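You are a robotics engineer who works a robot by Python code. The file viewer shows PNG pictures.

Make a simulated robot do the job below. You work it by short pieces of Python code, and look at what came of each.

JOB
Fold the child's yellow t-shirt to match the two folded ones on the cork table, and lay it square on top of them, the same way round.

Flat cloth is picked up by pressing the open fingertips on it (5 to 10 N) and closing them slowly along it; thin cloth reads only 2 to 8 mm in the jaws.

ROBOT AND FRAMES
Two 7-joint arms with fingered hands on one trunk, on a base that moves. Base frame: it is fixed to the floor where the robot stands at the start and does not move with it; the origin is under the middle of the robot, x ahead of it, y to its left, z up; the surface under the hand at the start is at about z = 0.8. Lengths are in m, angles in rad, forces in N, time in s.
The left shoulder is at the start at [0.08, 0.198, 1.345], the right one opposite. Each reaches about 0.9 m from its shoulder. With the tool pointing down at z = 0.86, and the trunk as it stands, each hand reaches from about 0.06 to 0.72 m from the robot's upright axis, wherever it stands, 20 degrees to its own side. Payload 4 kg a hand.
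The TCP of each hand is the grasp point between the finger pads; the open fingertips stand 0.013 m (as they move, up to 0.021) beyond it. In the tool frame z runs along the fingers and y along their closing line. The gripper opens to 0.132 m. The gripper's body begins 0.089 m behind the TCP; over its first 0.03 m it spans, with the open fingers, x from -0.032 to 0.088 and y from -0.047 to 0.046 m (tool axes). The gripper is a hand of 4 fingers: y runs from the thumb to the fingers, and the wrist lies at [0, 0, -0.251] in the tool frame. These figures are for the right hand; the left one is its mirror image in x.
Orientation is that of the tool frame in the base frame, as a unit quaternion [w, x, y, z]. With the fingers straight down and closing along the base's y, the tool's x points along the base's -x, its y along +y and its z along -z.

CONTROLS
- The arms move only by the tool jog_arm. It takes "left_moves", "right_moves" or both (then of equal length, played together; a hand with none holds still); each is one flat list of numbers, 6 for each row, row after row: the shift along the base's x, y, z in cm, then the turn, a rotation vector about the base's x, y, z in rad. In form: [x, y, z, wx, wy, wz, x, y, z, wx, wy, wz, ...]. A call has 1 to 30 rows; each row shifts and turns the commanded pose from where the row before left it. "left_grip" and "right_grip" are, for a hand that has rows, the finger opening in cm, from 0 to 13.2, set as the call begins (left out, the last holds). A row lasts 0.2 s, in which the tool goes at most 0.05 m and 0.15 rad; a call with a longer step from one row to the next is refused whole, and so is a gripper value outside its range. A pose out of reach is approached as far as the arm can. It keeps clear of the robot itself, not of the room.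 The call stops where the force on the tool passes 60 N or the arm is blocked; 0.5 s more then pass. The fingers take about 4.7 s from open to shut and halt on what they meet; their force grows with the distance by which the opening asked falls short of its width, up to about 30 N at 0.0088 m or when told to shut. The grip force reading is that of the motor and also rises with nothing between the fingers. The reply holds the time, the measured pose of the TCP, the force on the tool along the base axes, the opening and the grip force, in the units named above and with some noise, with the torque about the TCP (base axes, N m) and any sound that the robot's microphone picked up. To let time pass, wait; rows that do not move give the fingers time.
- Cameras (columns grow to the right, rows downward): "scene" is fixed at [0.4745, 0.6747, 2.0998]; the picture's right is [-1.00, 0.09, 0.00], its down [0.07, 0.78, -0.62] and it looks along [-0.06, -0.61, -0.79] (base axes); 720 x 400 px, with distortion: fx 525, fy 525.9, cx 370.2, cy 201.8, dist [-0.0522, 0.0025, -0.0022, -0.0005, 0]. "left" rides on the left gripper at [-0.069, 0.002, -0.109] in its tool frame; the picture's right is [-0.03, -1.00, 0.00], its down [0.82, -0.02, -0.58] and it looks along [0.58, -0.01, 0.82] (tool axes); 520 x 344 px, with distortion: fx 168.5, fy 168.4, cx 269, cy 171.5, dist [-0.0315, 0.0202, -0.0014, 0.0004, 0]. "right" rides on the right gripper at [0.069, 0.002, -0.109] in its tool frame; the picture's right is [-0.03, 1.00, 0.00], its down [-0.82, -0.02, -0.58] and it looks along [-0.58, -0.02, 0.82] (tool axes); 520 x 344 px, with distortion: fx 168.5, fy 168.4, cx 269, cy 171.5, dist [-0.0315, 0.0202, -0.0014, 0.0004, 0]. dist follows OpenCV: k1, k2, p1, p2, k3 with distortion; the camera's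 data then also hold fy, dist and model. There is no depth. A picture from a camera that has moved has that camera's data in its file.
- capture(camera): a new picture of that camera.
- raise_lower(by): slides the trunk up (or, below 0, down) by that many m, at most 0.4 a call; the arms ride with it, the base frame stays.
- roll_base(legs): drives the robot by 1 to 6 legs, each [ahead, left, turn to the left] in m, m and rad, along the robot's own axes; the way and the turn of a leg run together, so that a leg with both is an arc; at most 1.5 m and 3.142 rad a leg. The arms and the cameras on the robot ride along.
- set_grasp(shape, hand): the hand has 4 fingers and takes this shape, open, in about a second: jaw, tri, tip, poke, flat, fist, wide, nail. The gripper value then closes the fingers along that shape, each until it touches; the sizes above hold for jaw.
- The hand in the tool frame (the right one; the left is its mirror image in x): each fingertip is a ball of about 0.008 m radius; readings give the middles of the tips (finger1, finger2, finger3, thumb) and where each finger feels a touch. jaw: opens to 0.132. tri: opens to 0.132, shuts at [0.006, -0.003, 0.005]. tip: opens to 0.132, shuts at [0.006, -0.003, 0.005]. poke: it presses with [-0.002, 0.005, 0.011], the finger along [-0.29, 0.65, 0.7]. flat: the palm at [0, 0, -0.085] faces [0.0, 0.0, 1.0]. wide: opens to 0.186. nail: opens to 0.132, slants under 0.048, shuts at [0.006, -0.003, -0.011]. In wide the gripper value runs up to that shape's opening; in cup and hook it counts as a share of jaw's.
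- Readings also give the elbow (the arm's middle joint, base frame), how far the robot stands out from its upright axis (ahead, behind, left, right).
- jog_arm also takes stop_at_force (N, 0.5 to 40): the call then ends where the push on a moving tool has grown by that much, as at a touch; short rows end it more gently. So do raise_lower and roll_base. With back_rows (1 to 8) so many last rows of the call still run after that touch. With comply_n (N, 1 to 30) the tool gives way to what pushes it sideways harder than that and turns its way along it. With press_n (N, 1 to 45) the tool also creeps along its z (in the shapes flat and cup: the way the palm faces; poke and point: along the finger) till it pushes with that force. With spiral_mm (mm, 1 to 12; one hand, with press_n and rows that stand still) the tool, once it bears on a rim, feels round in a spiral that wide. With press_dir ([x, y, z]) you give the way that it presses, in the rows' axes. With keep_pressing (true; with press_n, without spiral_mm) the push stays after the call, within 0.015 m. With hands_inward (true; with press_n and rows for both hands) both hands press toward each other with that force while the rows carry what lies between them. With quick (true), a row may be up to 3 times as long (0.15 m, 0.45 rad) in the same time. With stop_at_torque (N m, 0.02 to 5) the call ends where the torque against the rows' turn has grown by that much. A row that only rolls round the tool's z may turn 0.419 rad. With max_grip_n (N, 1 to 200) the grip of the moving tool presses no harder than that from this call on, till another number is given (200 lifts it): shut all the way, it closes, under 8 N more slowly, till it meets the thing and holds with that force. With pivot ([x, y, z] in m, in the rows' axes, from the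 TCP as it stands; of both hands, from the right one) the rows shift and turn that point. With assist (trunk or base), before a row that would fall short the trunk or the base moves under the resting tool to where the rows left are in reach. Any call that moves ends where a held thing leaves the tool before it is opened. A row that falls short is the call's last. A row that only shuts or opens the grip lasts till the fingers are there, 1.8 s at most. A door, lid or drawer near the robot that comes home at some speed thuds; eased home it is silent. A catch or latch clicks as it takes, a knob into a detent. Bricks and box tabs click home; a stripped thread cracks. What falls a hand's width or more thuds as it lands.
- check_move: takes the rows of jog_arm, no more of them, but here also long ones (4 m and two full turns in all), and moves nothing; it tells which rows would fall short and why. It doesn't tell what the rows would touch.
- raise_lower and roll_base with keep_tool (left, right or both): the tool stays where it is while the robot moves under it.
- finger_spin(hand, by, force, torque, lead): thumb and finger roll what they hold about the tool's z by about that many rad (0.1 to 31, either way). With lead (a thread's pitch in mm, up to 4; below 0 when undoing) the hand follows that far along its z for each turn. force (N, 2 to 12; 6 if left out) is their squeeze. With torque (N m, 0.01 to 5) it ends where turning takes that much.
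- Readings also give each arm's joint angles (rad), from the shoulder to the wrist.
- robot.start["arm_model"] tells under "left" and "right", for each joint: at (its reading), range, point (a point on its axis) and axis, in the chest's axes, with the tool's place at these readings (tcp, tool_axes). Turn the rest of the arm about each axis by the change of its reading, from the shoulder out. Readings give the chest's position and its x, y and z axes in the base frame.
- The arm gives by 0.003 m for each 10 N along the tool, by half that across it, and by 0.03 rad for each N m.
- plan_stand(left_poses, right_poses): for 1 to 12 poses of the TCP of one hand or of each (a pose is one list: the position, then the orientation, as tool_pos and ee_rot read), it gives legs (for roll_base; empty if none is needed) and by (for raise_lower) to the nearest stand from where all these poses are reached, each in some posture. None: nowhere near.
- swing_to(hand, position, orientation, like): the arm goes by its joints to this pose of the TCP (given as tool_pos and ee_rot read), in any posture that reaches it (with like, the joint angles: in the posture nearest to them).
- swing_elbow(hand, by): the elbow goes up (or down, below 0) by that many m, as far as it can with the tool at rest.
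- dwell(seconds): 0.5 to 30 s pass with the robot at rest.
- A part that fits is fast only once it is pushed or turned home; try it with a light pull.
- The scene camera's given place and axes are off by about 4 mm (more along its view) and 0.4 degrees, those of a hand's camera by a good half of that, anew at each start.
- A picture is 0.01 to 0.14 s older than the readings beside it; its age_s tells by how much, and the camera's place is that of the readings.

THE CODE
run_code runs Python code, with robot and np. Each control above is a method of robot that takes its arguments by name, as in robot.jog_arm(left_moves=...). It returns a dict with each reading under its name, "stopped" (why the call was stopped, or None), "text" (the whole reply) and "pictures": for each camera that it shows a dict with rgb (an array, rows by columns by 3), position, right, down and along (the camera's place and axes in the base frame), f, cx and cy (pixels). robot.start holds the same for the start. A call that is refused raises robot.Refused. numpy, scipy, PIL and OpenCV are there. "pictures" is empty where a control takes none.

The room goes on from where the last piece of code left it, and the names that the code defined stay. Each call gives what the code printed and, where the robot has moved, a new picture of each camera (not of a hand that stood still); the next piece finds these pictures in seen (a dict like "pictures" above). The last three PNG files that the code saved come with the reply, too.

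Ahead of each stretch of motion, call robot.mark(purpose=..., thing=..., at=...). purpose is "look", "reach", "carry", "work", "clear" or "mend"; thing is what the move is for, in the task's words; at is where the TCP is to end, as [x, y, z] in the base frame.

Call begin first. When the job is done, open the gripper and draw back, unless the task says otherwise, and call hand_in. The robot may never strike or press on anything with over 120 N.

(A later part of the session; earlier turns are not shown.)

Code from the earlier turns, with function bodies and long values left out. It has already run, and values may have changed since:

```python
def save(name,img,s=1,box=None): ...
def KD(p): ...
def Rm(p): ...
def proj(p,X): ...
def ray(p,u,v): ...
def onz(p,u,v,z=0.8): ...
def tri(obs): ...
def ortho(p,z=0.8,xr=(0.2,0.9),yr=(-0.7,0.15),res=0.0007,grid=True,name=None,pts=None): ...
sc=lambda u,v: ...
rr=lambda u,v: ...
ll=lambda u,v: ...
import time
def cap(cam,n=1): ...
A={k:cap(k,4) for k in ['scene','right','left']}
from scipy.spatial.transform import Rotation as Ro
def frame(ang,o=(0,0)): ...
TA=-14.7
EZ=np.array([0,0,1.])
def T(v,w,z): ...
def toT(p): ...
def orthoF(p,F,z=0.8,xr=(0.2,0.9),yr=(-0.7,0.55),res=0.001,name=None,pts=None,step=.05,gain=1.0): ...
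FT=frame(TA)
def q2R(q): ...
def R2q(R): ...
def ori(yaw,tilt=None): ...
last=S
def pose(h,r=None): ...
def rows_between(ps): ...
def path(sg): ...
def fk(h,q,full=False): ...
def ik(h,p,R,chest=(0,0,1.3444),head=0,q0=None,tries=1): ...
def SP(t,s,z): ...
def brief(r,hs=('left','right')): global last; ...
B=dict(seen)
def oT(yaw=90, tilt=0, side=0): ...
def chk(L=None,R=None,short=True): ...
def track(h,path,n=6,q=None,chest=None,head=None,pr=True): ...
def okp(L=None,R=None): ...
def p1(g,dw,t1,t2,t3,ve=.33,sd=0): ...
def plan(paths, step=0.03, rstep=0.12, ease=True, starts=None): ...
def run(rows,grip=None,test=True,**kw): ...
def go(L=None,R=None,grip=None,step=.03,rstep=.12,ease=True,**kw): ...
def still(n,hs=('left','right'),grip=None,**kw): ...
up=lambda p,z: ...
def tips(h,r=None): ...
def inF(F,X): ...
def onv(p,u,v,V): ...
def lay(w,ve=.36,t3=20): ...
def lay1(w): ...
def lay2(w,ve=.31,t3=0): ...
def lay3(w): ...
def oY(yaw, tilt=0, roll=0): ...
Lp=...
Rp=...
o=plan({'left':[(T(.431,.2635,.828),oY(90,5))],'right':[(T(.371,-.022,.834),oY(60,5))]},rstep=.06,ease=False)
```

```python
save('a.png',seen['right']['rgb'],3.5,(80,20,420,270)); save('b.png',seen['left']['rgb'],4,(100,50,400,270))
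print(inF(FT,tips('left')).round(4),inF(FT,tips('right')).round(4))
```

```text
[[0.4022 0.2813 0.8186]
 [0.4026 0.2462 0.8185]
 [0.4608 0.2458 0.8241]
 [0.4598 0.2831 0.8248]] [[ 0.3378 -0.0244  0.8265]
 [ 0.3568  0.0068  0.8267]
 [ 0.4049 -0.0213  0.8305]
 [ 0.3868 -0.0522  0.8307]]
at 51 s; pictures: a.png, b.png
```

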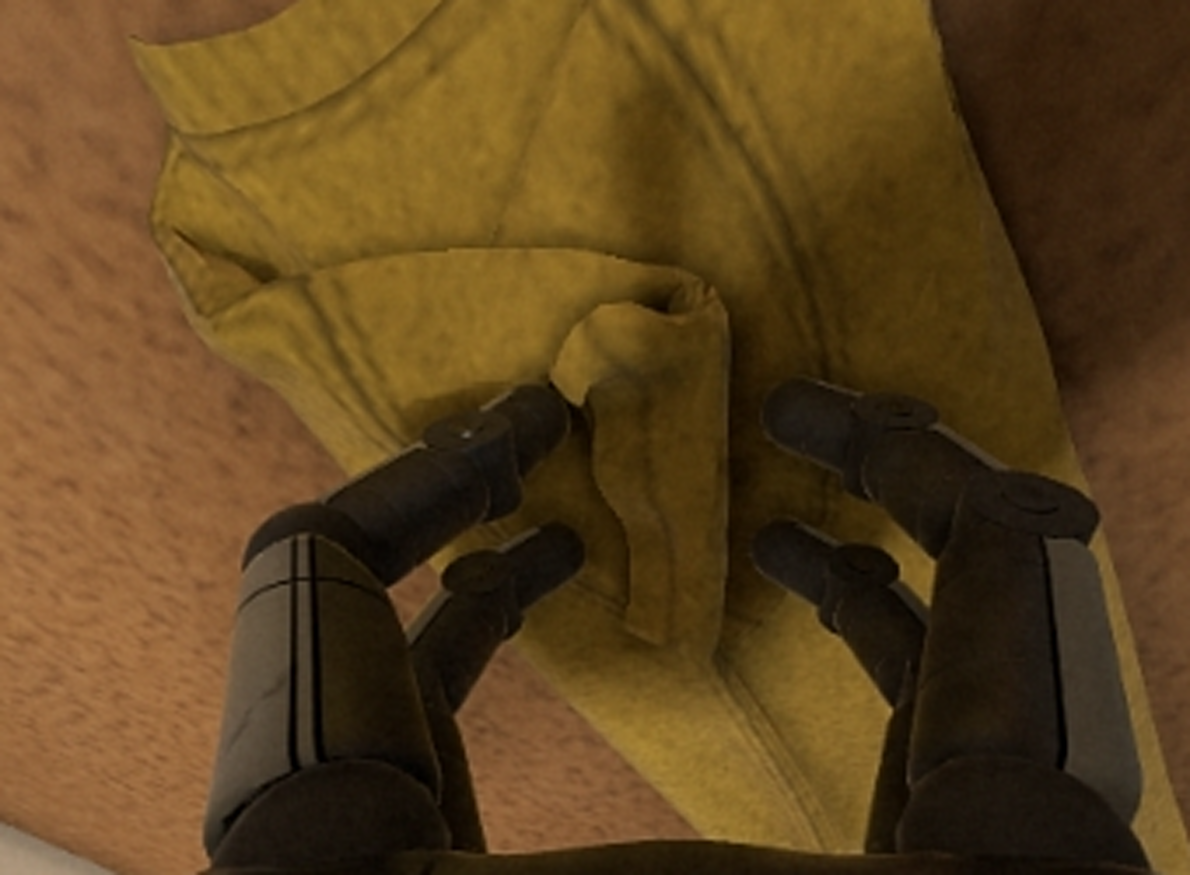

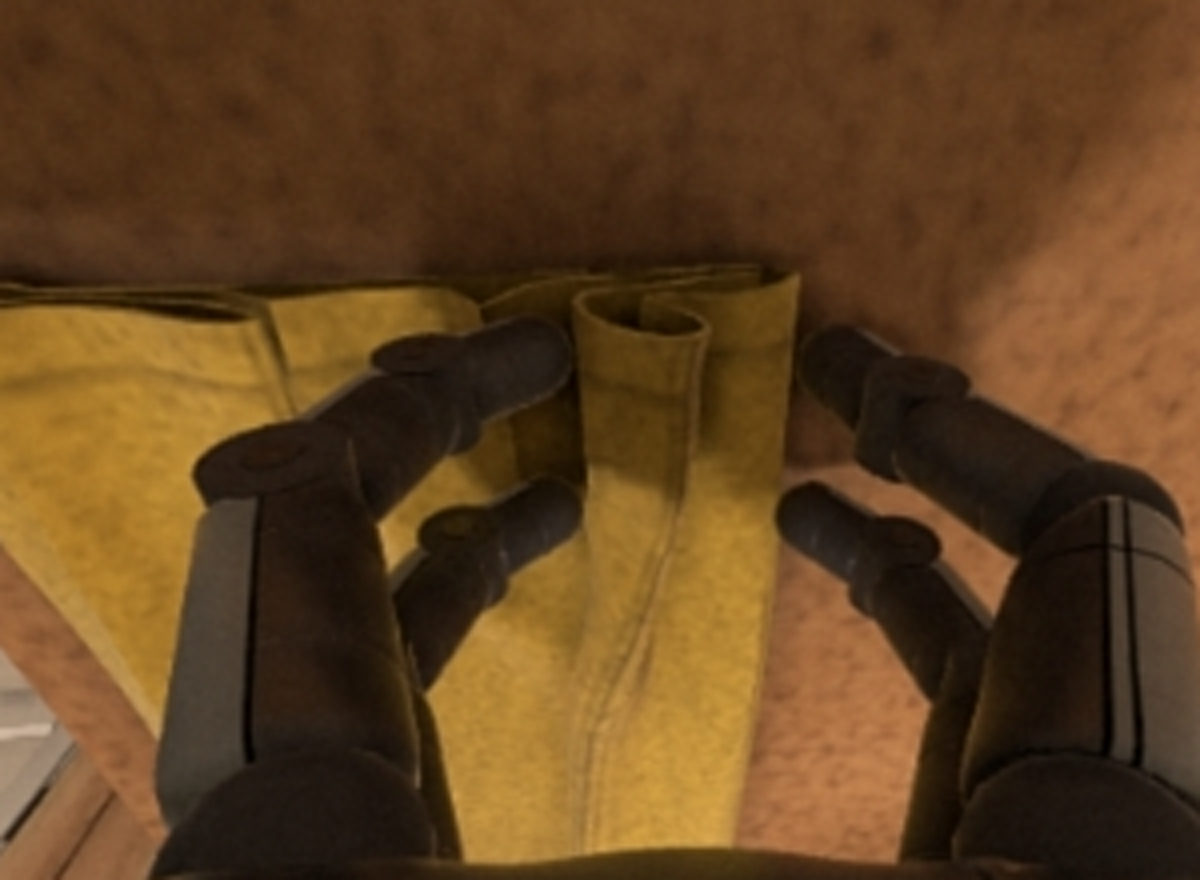

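```python
dR=np.array([-.866,.5])
Lp=[(T(.428,.2635,.828),oY(90,-6)),(T(.40,.2635,.828),oY(90,-8)),(T(.368,.2635,.827),oY(90,-8))]
Rp=[(T(.371,-.022,.832),oY(60,-6)),(T(*(np.array([.371,-.022])+dR*.035),.831),oY(60,-8)),(T(*(np.array([.371,-.022])+dR*.07),.830),oY(60,-8))]
print(okp(Lp,Rp))
robot.mark(purpose='work',thing="yellow t-shirt, smooth the cuff and hem corner flat",at=[float(x) for x in Rp[-1][0]])
r=go(Lp+[(T(.36,.2635,.87),oY(90,0))],Rp+[(T(.31,.015,.87),oY(62,0))],step=.012,rstep=.08)
```

```text
ok
t 54.1 stopped None base [-0.0131, 0.1132, -0.257] chest [-0.0113, 0.1096, 1.3439]
  left T [0.3599 0.263  0.8702] F [0.6, -3.3, -3.4] w 0.0415 g 0.0 q [-0.108, -0.468, 0.857, 1.529, 2.185, 2.473, -0.853]
  right T [0.3107 0.0143 0.87  ] F [3.6, 2.5, 2.5] w 0.0403 g 0.0 q [-0.384, -0.602, 0.925, 1.576, 2.201, 2.445, -0.075]
at 54 s; pictures: scene, right, left
```

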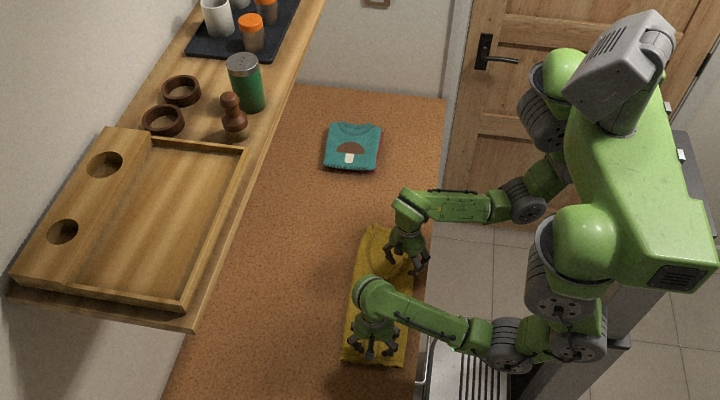

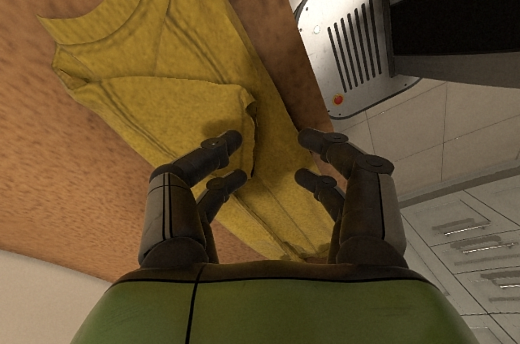

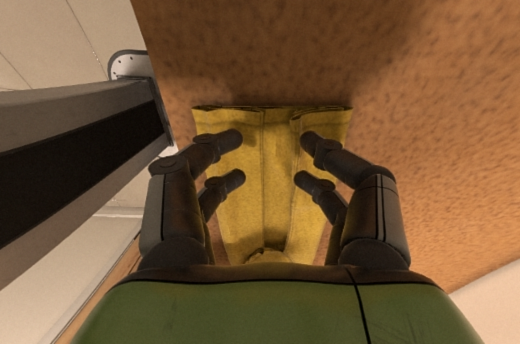

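```python
save('a.png',seen['right']['rgb'],3.5,(60,20,420,270)); save('b.png',seen['left']['rgb'],4,(140,50,440,270))
orthoF(cap('scene',3),FT,0.808,(0.24,0.56),(-0.2,0.36),0.0005,'c.png',gain=1.3,step=.02)
```

```text
at 54 s; pictures: a.png, b.png, c.png
```

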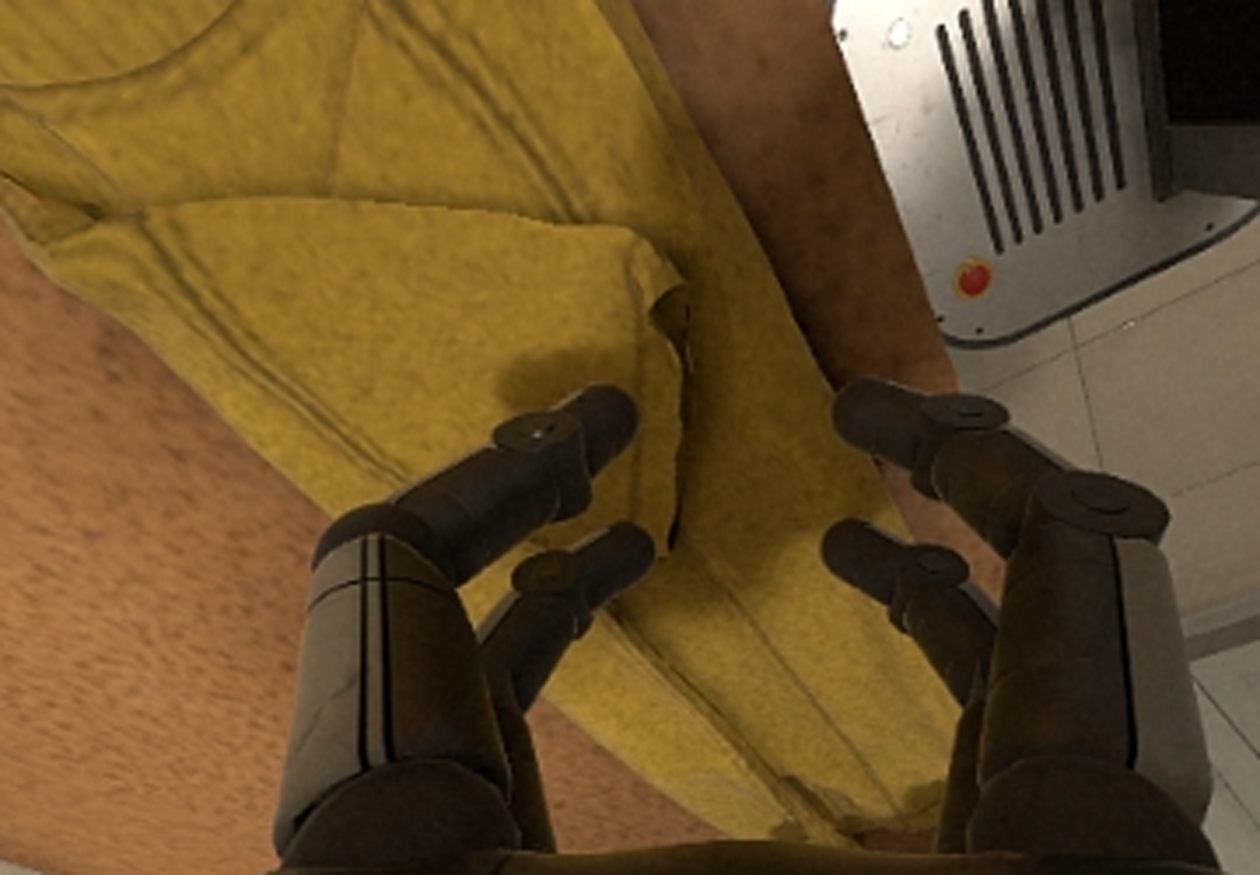

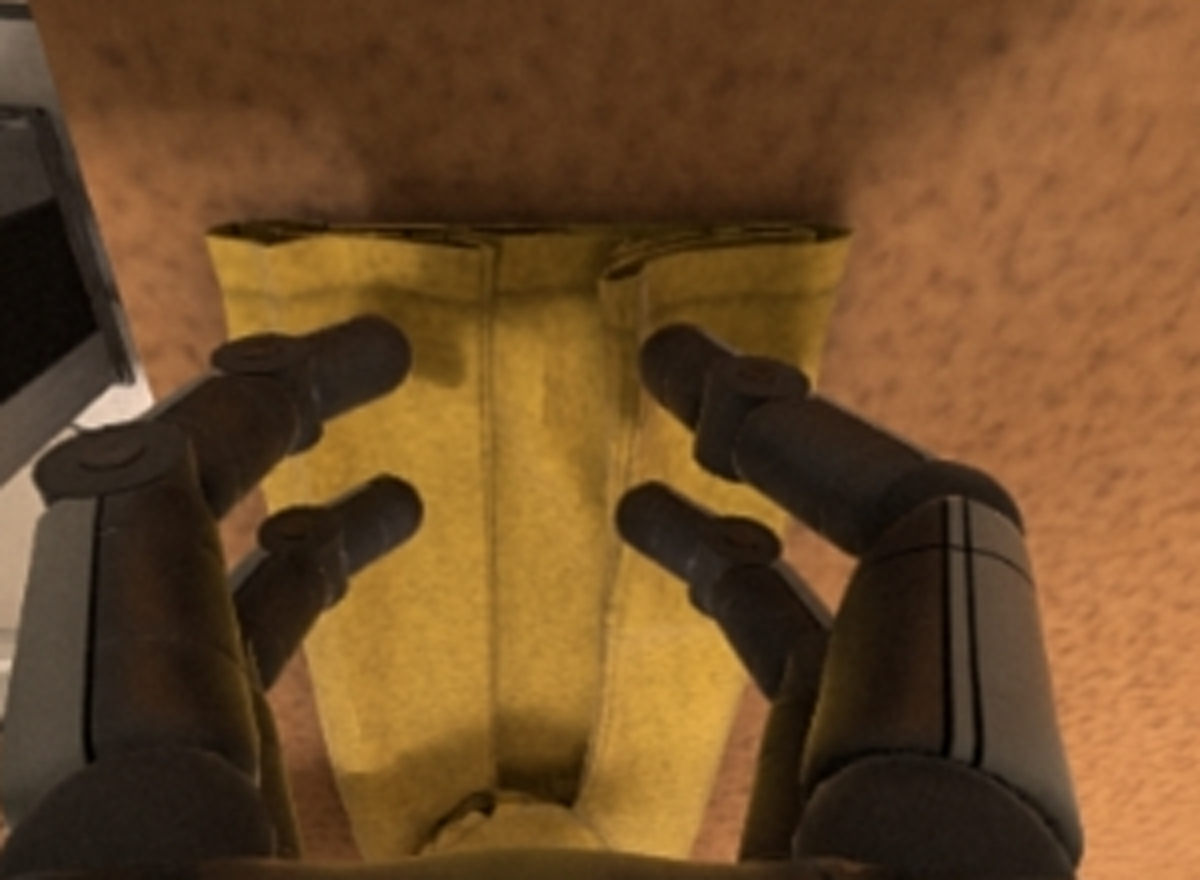

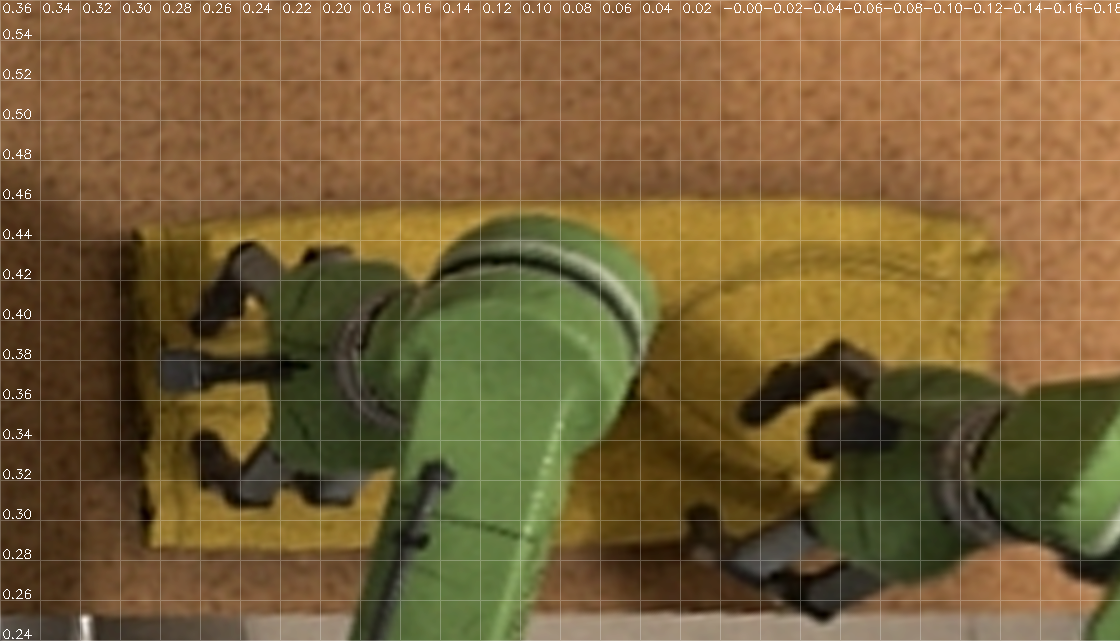

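```python
J=dict(seen); J['scene']=cap('scene',6)
orthoF(J['scene'],FT,0.835,(0.42,0.68),(-0.58,-0.28),0.0003,'a.png',gain=1.3,step=.02)
orthoF(J['left'],FT,0.806,(0.25,0.49),(0.1,0.33),0.0003,'b.png',gain=1.2,step=.02)
# stack top height from print features seen in two right-hand views and the scene
def o2px(p,F,z,xr,yr,res,c,r_): return proj(p,F[0]+(xr[1]-r_*res)*F[1]+(yr[1]-c*res)*F[2]+z*EZ)[0]
b=lambda c,r_:(B['right'],*o2px(B['right'],FT,.828,(0.42,0.68),(-0.58,-0.28),.0003,c,r_))
a0=lambda c,r_:(A['right'],*o2px(A['right'],frame(0),.828,(0.27,0.57),(-0.72,-0.40),.0003,c,r_))
for n,ob in dict(capcorner=[b(390,602),a0(371,630)],stem=[b(239,450),a0(256,450)],neck=[b(668,420),a0(682,555)]).items():
    X,e=tri(ob); print(n,toT(X).round(4),e)
orthoF(A['right'],FT,0.833,(0.42,0.68),(-0.58,-0.28),0.0003,'c.png',gain=1.3,step=.02)
```

```text
capcorner [ 0.4969 -0.3963  0.8318] [array([ 0. , -0.1]), array([-0.1,  0.1])]
stem [ 0.5421 -0.3511  0.8298] [array([ 0.3, -0.6]), array([-0.5,  0.6])]
neck [ 0.5339 -0.4685  0.8492] [array([ 0.6, -1.2]), array([-1.3,  1.2])]
at 54 s; pictures: a.png, b.png, c.png
```

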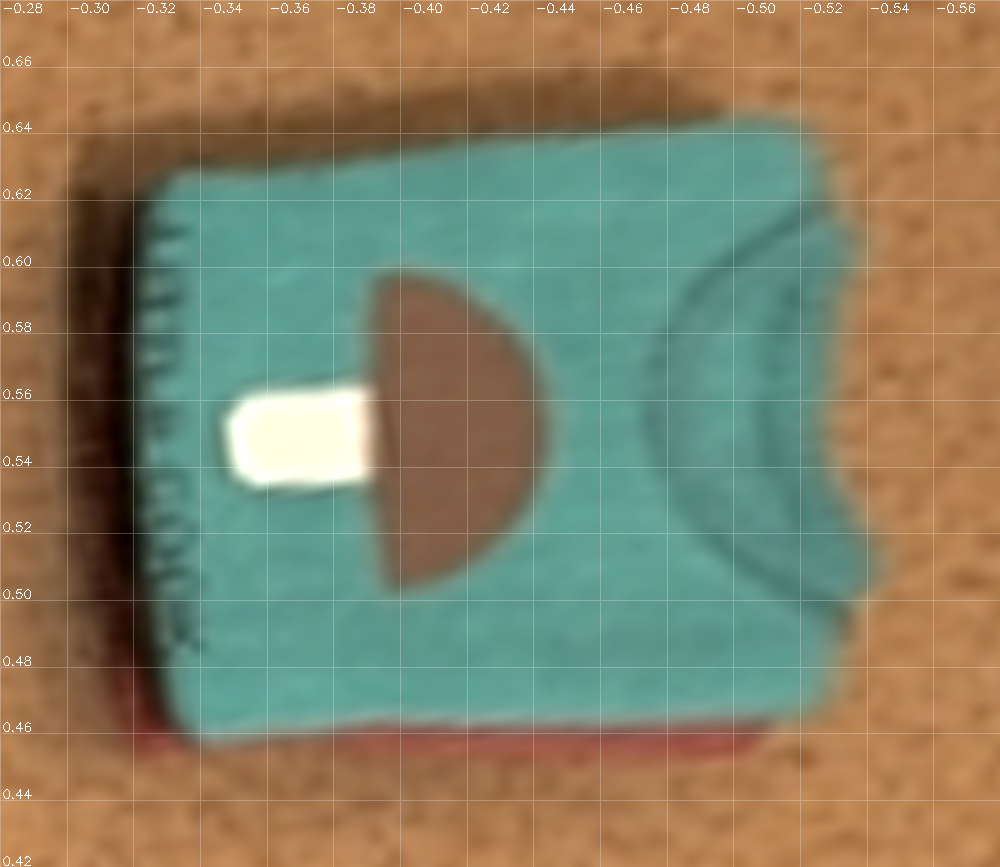

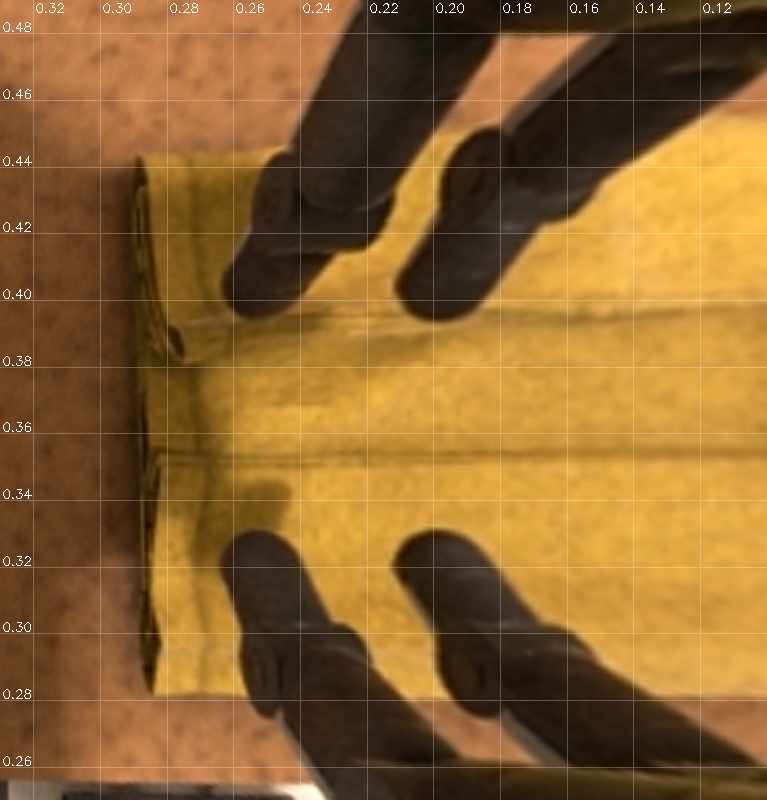

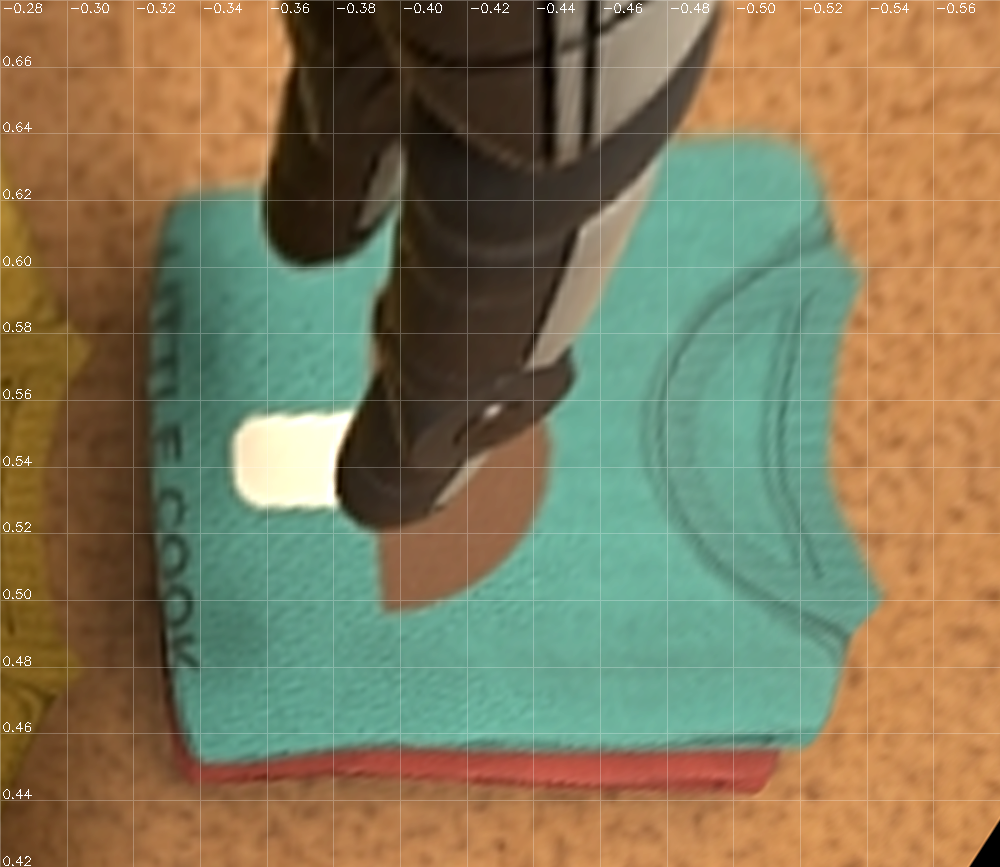

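```python
def oH(yaw,tilt=0,roll=0):
    # yaw: table-frame turn (90 = thumb toward wall, 180 = thumb toward left, 0 = thumb toward right)
    # tilt>0: fingers point toward the thumb side; roll>0: wrist leans toward tool +x
    return oY(yaw,tilt,roll)
def stand_now():
    x,y,h=last['robot x, y, heading']; return np.array([x,y,0.]),h
def emu(path,st):
    # poses planned for stand st=(v,w,heading deg in table frame), moved rigidly to the present stand
    p0,h0=stand_now(); p1_=T(st[0],st[1],0); h1=np.radians(TA+st[2])
    Rz=Ro.from_euler('z',h0-h1)
    return [(p0+Rz.apply(p-p1_),Rz*R) for p,R in path]
def fold3(v,sp,tl=(0,5,12,22,30)):
    pts=[(.264,.86),(.264,.816),(.19,.90),(.075,.99),(-.03,.915),(-.10,.845)]
    tt=[tl[0]]+list(tl)
    return [(T(v,w,z),oH(180,t,sp)) for (w,z),t in zip(pts,tt)]
print(toT(oH(180,0,12).apply([0,0,-1])).round(2),toT(oH(180,20,0).apply([0,0,1])).round(2))
for st in [(0.0,-.2,45),(0.0,-.25,55),(0.03,-.3,60),(0.05,-.25,60),(0.0,-.15,35)]:
    for sp in (10,18):
        print(st,sp,okp(emu(fold3(.309,-sp),st),emu(fold3(.417,sp),st)))
```

```text
[ 0.21 -0.    0.98] [ 0.    0.34 -0.94]
(0.0, -0.2, 45) 10 left hand would fall short: row 6 (row 6: the arm would meet the other arm; short by 0.039 m and 0.052 rad; no clear pos | right hand would fall short: row 1, 2 (row 1: the arm is stretched; short by 0.004 m and 0.017 rad; another posture of t
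(0.0, -0.2, 45) 18 left hand would fall short: row 6 (row 6: the arm would meet the other arm; short by 0.043 m and 0.052 rad; no clear pos | right hand would fall short: row 1, 2, 3 (row 1: joint 5 at its end (1 is at the shoulder); short by 0.018 m and 0.087 r
(0.0, -0.25, 55) 10 left hand would fall short: row 6 (row 6: the arm would meet the other arm; short by 0.014 m and 0.017 rad; no clear pos | right hand would fall short: row 1, 2, 6 (row 1: the arm is stretched; short by 0.01 m and 0.035 rad; another posture of
(0.0, -0.25, 55) 18 left hand would fall short: row 6 (row 6: the arm would meet the other arm; short by 0.026 m and 0.035 rad; no clear pos | right hand would fall short: row 1, 2, 3 (row 1: joint 5 at its end (1 is at the shoulder); short by 0.025 m and 0.087 r
(0.03, -0.3, 60) 10 right hand would fall short: row 1, 2, 3, 6 (row 1: joint 5 at its end (1 is at the shoulder); short by 0.025 m and 0.07
(0.03, -0.3, 60) 18 right hand would fall short: row 1, 2, 3, 6 (row 1: joint 5 at its end (1 is at the shoulder); short by 0.038 m and 0.12
(0.05, -0.25, 60) 10 left hand would fall short: row 6 (row 6: the arm would meet the other arm; short by 0.019 m and 0.017 rad; no clear pos | right hand would fall short: row 6 (row 6: joint 5 at its end (1 is at the shoulder); short by 0.022 m and 0.035 rad; an
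(0.05, -0.25, 60) 18 left hand would fall short: row 6 (row 6: the arm would meet the other arm; short by 0.022 m and 0.035 rad; no clear pos | right hand would fall short: row 2 (row 2: joint 5 at its end (1 is at the shoulder); short by 0.028 m and 0.0 rad; anot
(0.0, -0.15, 35) 10 left hand would fall short: row 6 (row 6: the arm would meet the other arm; short by 0.047 m and 0.07 rad; no clear post | right hand would fall short: row 2 (row 2: the arm is stretched; short by 0.034 m and 0.0 rad; another posture of the ar
(0.0, -0.15, 35) 18 left hand would fall short: row 6 (row 6: the arm would meet the other arm; short by 0.065 m and 0.087 rad; no clear pos | right hand would fall short: row 1, 2 (row 1: joint 5 at its end (1 is at the shoulder); short by 0.014 m and 0.07 rad;
at 54 s; pictures: scene
```

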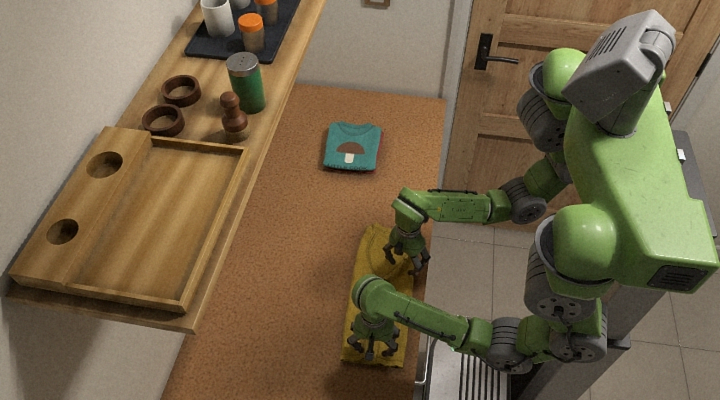

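```python
def emu(path,st):
    p0,h0=stand_now(); p1_=T(st[0],st[1],0); h1=np.radians(TA+st[2]); dz=st[3] if len(st)>3 else 0
    Rz=Ro.from_euler('z',h0-h1)
    return [(p0+Rz.apply(p-p1_)-dz*EZ,Rz*R) for p,R in path]
import re
def okp(L=None,R=None):
    kw={}
    if L: kw['left_moves']=rows_between([pose('left')]+L)
    if R: kw['right_moves']=rows_between([pose('right')]+R)
    try: t=robot.check_move(**kw)['text']
    except robot.Refused as e: return 'REF '+str(e)
    b=[re.sub(r' hand would fall short| \(1 is at the shoulder\)|the arm ','',l.split(' rad')[0]) for l in t.split('\n') if 'fall short' in l]
    return ' | '.join(b) if b else 'ok'
def fold3(v,sp,pts=None):
    pts=pts or [(.264,.86,0),(.264,.816,0),(.19,.90,5),(.075,.98,12),(-.03,.915,20),(-.10,.845,20),(-.10,.84,0),(-.16,.84,-5)]
    return [(T(v,w,z),oH(180,t,sp)) for w,z,t in pts]
t0=time.time()
for st in [(0.03,-.25,55,-.08),(0.05,-.28,60,-.08),(0.05,-.3,70,-.08),(0.0,-.28,60,-.08),(0.08,-.3,60,-.08),(0.05,-.3,50,-.08),(0.03,-.3,60,-.15)]:
    for sl,sr in ((10,10),(16,4),(8,4)):
        print(st,sl,sr,okp(emu(fold3(.309,-sl),st),emu(fold3(.417,sr),st)))
print(time.time()-t0)
```

```text
(0.03, -0.25, 55, -0.08) 10 10 right: row 7, 8 (row 7: would meet the robot's body; short by 0.002 m and 0.105
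(0.03, -0.25, 55, -0.08) 16 4 right: row 7, 8 (row 7: would meet the robot's body; short by 0.002 m and 0.122
(0.03, -0.25, 55, -0.08) 8 4 right: row 7, 8 (row 7: would meet the robot's body; short by 0.002 m and 0.122
(0.05, -0.28, 60, -0.08) 10 10 right: row 7, 8 (row 7: would meet the robot's body; short by 0.003 m and 0.175
(0.05, -0.28, 60, -0.08) 16 4 right: row 7, 8 (row 7: would meet the robot's body; short by 0.002 m and 0.105
(0.05, -0.28, 60, -0.08) 8 4 right: row 7, 8 (row 7: would meet the robot's body; short by 0.002 m and 0.105
(0.05, -0.3, 70, -0.08) 10 10 right: row 7, 8 (row 7: would meet the robot's body; short by 0.002 m and 0.157
(0.05, -0.3, 70, -0.08) 16 4 right: row 7, 8 (row 7: would meet the robot's body; short by 0.001 m and 0.052
(0.05, -0.3, 70, -0.08) 8 4 right: row 7, 8 (row 7: would meet the robot's body; short by 0.001 m and 0.052
(0.0, -0.28, 60, -0.08) 10 10 right: row 2, 8 (row 2: is stretched; short by 0.021 m and 0.0
(0.0, -0.28, 60, -0.08) 16 4 right: row 8 (row 8: would meet the robot's body; short by 0.048 m and 0.052
(0.0, -0.28, 60, -0.08) 8 4 right: row 8 (row 8: would meet the robot's body; short by 0.048 m and 0.052
(0.08, -0.3, 60, -0.08) 10 10 right: row 7, 8 (row 7: would meet the robot's body; short by 0.002 m and 0.175
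(0.08, -0.3, 60, -0.08) 16 4 right: row 6 (row 6: would meet the robot's body; short by 0.062 m and 0.0
(0.08, -0.3, 60, -0.08) 8 4 right: row 6 (row 6: would meet the robot's body; short by 0.062 m and 0.0
(0.05, -0.3, 50, -0.08) 10 10 right: row 1, 2, 3 (row 1: is stretched; short by 0.033 m and 0.105
(0.05, -0.3, 50, -0.08) 16 4 right: row 1, 2 (row 1: is stretched; short by 0.025 m and 0.07
(0.05, -0.3, 50, -0.08) 8 4 right: row 1, 2 (row 1: is stretched; short by 0.025 m and 0.07
(0.03, -0.3, 60, -0.15) 10 10 right: row 4, 5, 6, 7, 8 (row 4: joint 3, 6 at its end; short by 0.023 m and 0.017
(0.03, -0.3, 60, -0.15) 16 4 right: row 4, 5, 6, 7, 8 (row 4: joint 3, 6 at its end; short by 0.02 m and 0.017
(0.03, -0.3, 60, -0.15) 8 4 left: row 6 (row 6: would meet the other arm; short by 0.011 m and 0.0 | right: row 4, 5, 6, 8 (row 4: joint 3, 6 at its end; short by 0.02 m and 0.017
19.380390644073486
at 54 s; pictures: scene
```

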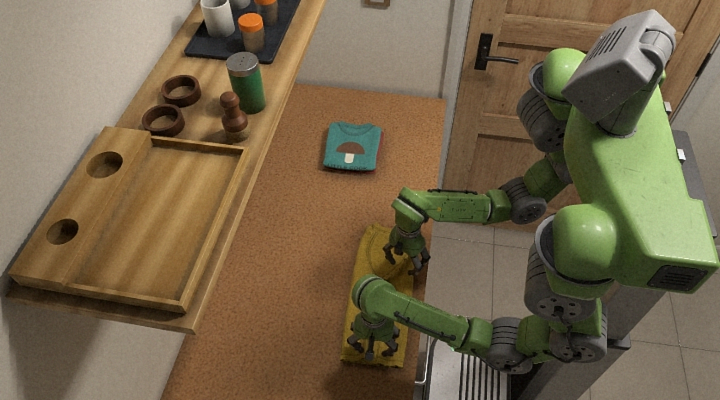

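```python
save('a.png',J['scene']['rgb'],4,(420,130,720,400))
for n,(u,v) in dict(door1=(1000/2.2,492/2.2),door2=(1140/2.2,508/2.2),skirt=(1450/2.2,545/2.2),skirt2=(1580/2.2,562/2.2)).items(): print(n,toT(onz(A['scene'],u,v,0)).round(3))
for z in (.15,.25):
    print(z,[onz(*ll(u,v),z).round(3) for u,v in ((690,462),(716,528),(903,512),(875,532))],[onz(A['scene'],u/2.2,v/2.2,z).round(3) for u,v in ((925,715),(945,680),(1090,668),(1210,860))])
p1s=[(.264,.86,0),(.264,.816,0),(.19,.89,5),(.12,.965,10)]
p2s=[(.03,.965,12),(-.04,.905,18),(-.10,.845,22),(-.10,.84,0),(-.165,.84,-5),(-.15,.89,0),(.08,.88,0),(.08,.82,0),(0,.93,15),(-.05,1.06,35)]
for st in [(0.02,-.21,58,-.06),(0.0,-.21,60,-.06)]:
    print(st,okp(emu(fold3(.309,-10,p1s),st),emu(fold3(.417,8,p1s),st)))
for st in [(0.02,-.30,58,-.06),(0.0,-.30,60,-.06),(-.02,-.30,58,-.06),(0.0,-.31,52,-.06),(-.02,-.30,52,-.03),(-.03,-.29,56,-.04)]:
    print(st,okp(emu(fold3(.309,-10,p2s),st),emu(fold3(.417,8,p2s),st)))
```

```text
door1 [ 0.125 -0.778  0.   ]
door2 [-0.186 -0.784  0.   ]
skirt [-0.866 -0.794  0.   ]
skirt2 [-1.149 -0.793  0.   ]
0.15 [array([-0.091,  0.248,  0.15 ]), array([-0.272,  0.206,  0.15 ]), array([-0.216, -0.24 ,  0.15 ]), array([-0.277, -0.179,  0.15 ])] [array([ 0.192, -0.201,  0.15 ]), array([ 0.145, -0.267,  0.15 ]), array([-0.129, -0.265,  0.15 ]), array([-0.25 ,  0.109,  0.15 ])]
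0.25 [array([-0.035,  0.223,  0.25 ]), array([-0.197,  0.185,  0.25 ]), array([-0.148, -0.215,  0.25 ]), array([-0.202, -0.161,  0.25 ])] [array([ 0.207, -0.156,  0.25 ]), array([ 0.162, -0.219,  0.25 ]), array([-0.099, -0.217,  0.25 ]), array([-0.213,  0.138,  0.25 ])]
(0.02, -0.21, 58, -0.06) ok
(0.0, -0.21, 60, -0.06) ok
(0.02, -0.3, 58, -0.06) right: row 5, 6, 7 (row 5: would meet the robot's body; short by 0.054 m and 0.087
(0.0, -0.3, 60, -0.06) right: row 5, 6 (row 5: would meet the robot's body; short by 0.031 m and 0.035
(-0.02, -0.3, 58, -0.06) right: row 6 (row 6: would meet the robot's body; short by 0.017 m and 0.035
(0.0, -0.31, 52, -0.06) right: row 6 (row 6: would meet the robot's body; short by 0.015 m and 0.017
(-0.02, -0.3, 52, -0.03) ok
(-0.03, -0.29, 56, -0.04) ok
at 54 s; pictures: scene, a.png
```

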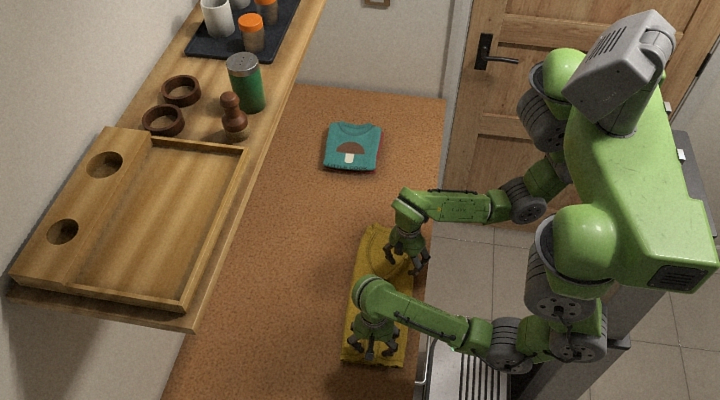

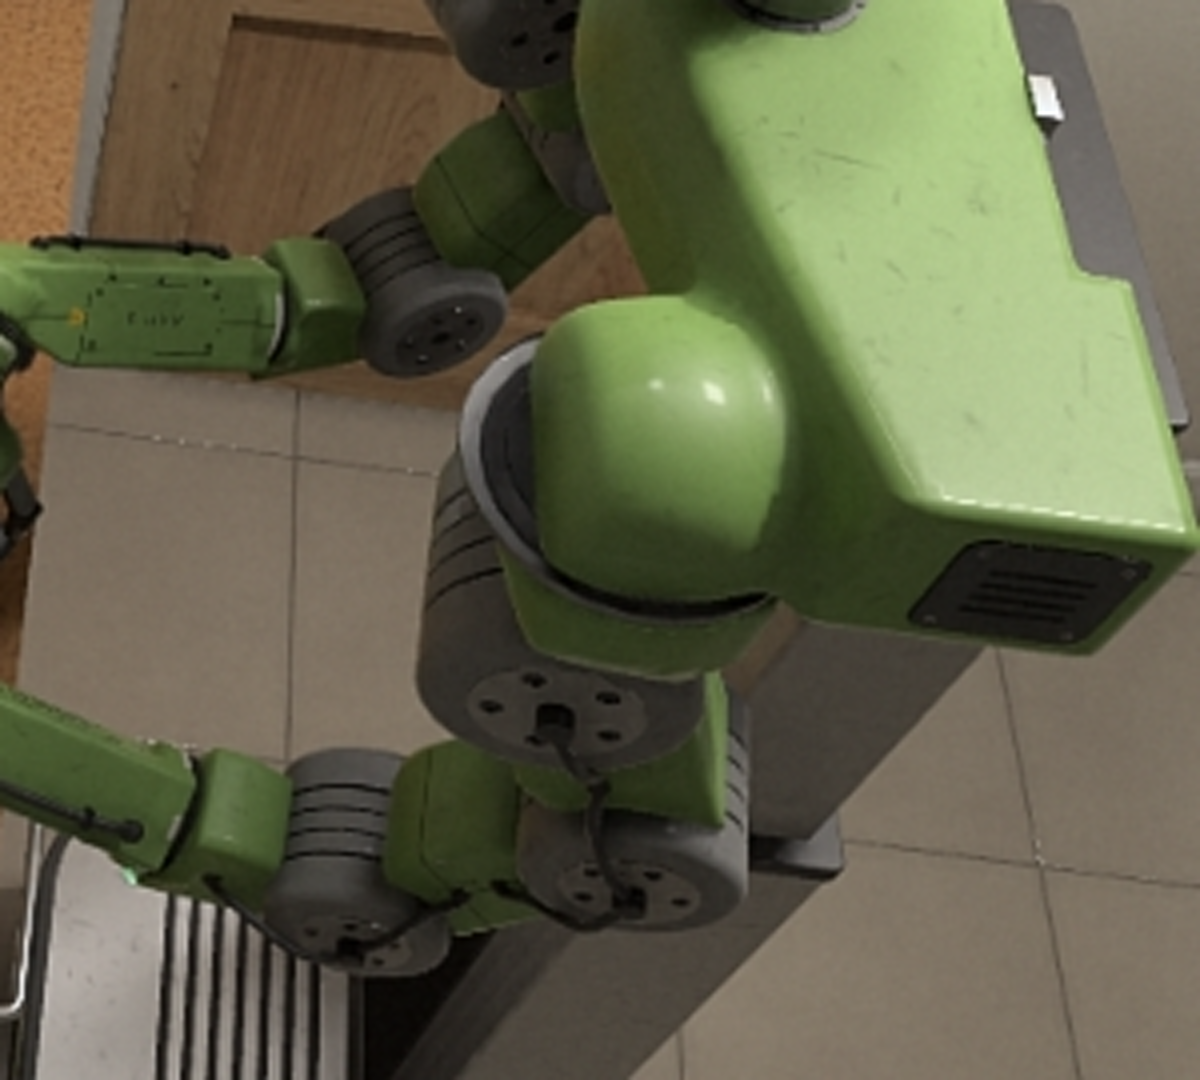

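```python
def place(v,sp):
    return [(T(v,w,z),oH(0,t,sp)) for w,z,t in [(-.45,1.07,35),(-.535,1.06,35),(-.44,.97,28),(-.345,.86,20),(-.345,.86,0),(-.32,.92,0)]]
for st in [(0.05,-.06,-55,-.05),(0.08,-.05,-55,-.05),(0.05,-.1,-50,-.05),(0.05,-.03,-50,-.05)]:
    print(st,okp(emu(place(.597,-9),st),emu(place(.485,9),st)))
for st in [(-0.01,-.21,58,-.05),(-0.01,-.21,58,-.0),(-0.0,-.19,58,0)]: print(st,okp(emu(fold3(.309,-10,p1s),st),emu(fold3(.417,8,p1s),st)))
for st in [(-0.01,-.32,58,-.05),(-0.01,-.32,58,0),(0.0,-.32,58,0)]: print(st,okp(emu(fold3(.309,-10,p2s),st),emu(fold3(.417,8,p2s),st)))
def leg_to(v,w,hd):
    p0,h0=stand_now(); th=np.radians(TA+hd)-h0; d=Ro.from_euler('z',-h0).apply(T(v,w,0)-p0)[:2]
    if abs(th)>1e-3: d=np.linalg.solve(np.array([[np.sin(th),-(1-np.cos(th))],[1-np.cos(th),np.sin(th)]])/th,d)
    return [float(d[0]),float(d[1]),float(th)]
print(leg_to(0,-.19,58))
```

```text
(0.05, -0.06, -55, -0.05) ok
(0.08, -0.05, -55, -0.05) ok
(0.05, -0.1, -50, -0.05) ok
(0.05, -0.03, -50, -0.05) left: row 2 (row 2: joint 5 at its end; short by 0.016 m and 0.0
(-0.01, -0.21, 58, -0.05) ok
(-0.01, -0.21, 58, -0.0) ok
(-0.0, -0.19, 58, 0) ok
(-0.01, -0.32, 58, -0.05) ok
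(-0.01, -0.32, 58, 0) ok
(0.0, -0.32, 58, 0) ok
[-0.11204625637373308, -0.2914245066432897, 1.0127275661135446]
at 54 s; pictures: scene
```

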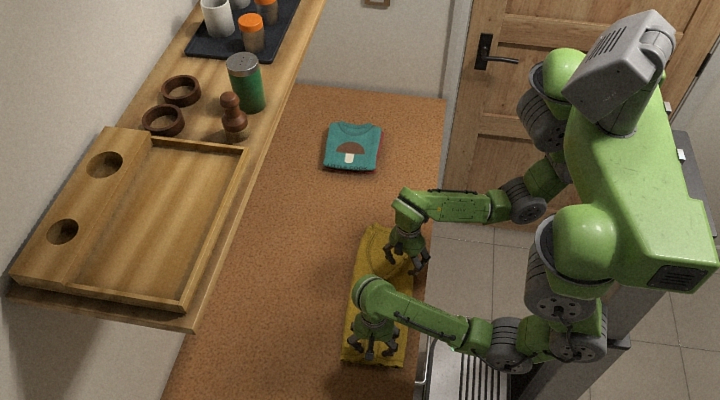

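```python
robot.mark(purpose='reach',thing="yellow t-shirt, hem for the half fold",at=[float(x) for x in T(.417,.264,.816)])
r=robot.roll_base(legs=[leg_to(0,-.195,58)]); brief(r)
p0,h0=stand_now(); print(toT(p0),np.degrees(h0)-TA)
```

```text
t 57.2 stopped None base [-0.0474, -0.1927, 0.76] chest [-0.0483, -0.1921, 1.3439]
  left T [0.0762 0.2248 0.8698] F [2.2, -1.4, -2.7] w 0.0415 g 0.1 q [-0.108, -0.468, 0.857, 1.525, 2.185, 2.475, -0.853]
  right T [0.2612 0.0519 0.8699] F [-1.2, 3.3, 3.4] w 0.0403 g 0.0 q [-0.387, -0.606, 0.92, 1.585, 2.204, 2.438, -0.066]
[ 0.00305066 -0.19842062  0.        ] 58.244792429942564
at 57 s; pictures: scene, right, left
```

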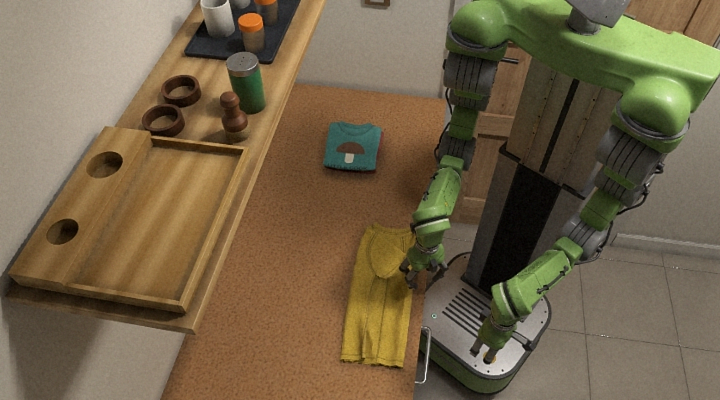

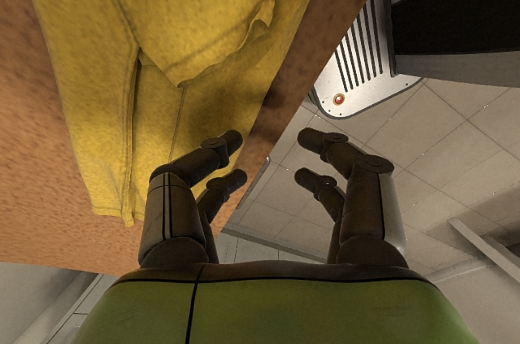

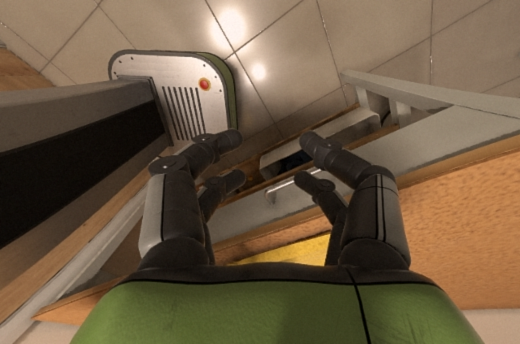

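```python
K=dict(seen); K['left']=cap('left',4); K['scene']=cap('scene',4)
save('a.png',np.clip(K['left']['rgb']*1.5,0,255).astype(np.uint8),3)
orthoF(K['scene'],FT,0.808,(0.24,0.52),(-0.2,0.36),0.0005,'b.png',gain=1.3,step=.02)
save('c.png',np.clip(K['scene']['rgb']*1.4,0,255).astype(np.uint8),5,(380,220,600,400))
```

```text
at 57 s; pictures: a.png, b.png, c.png
```

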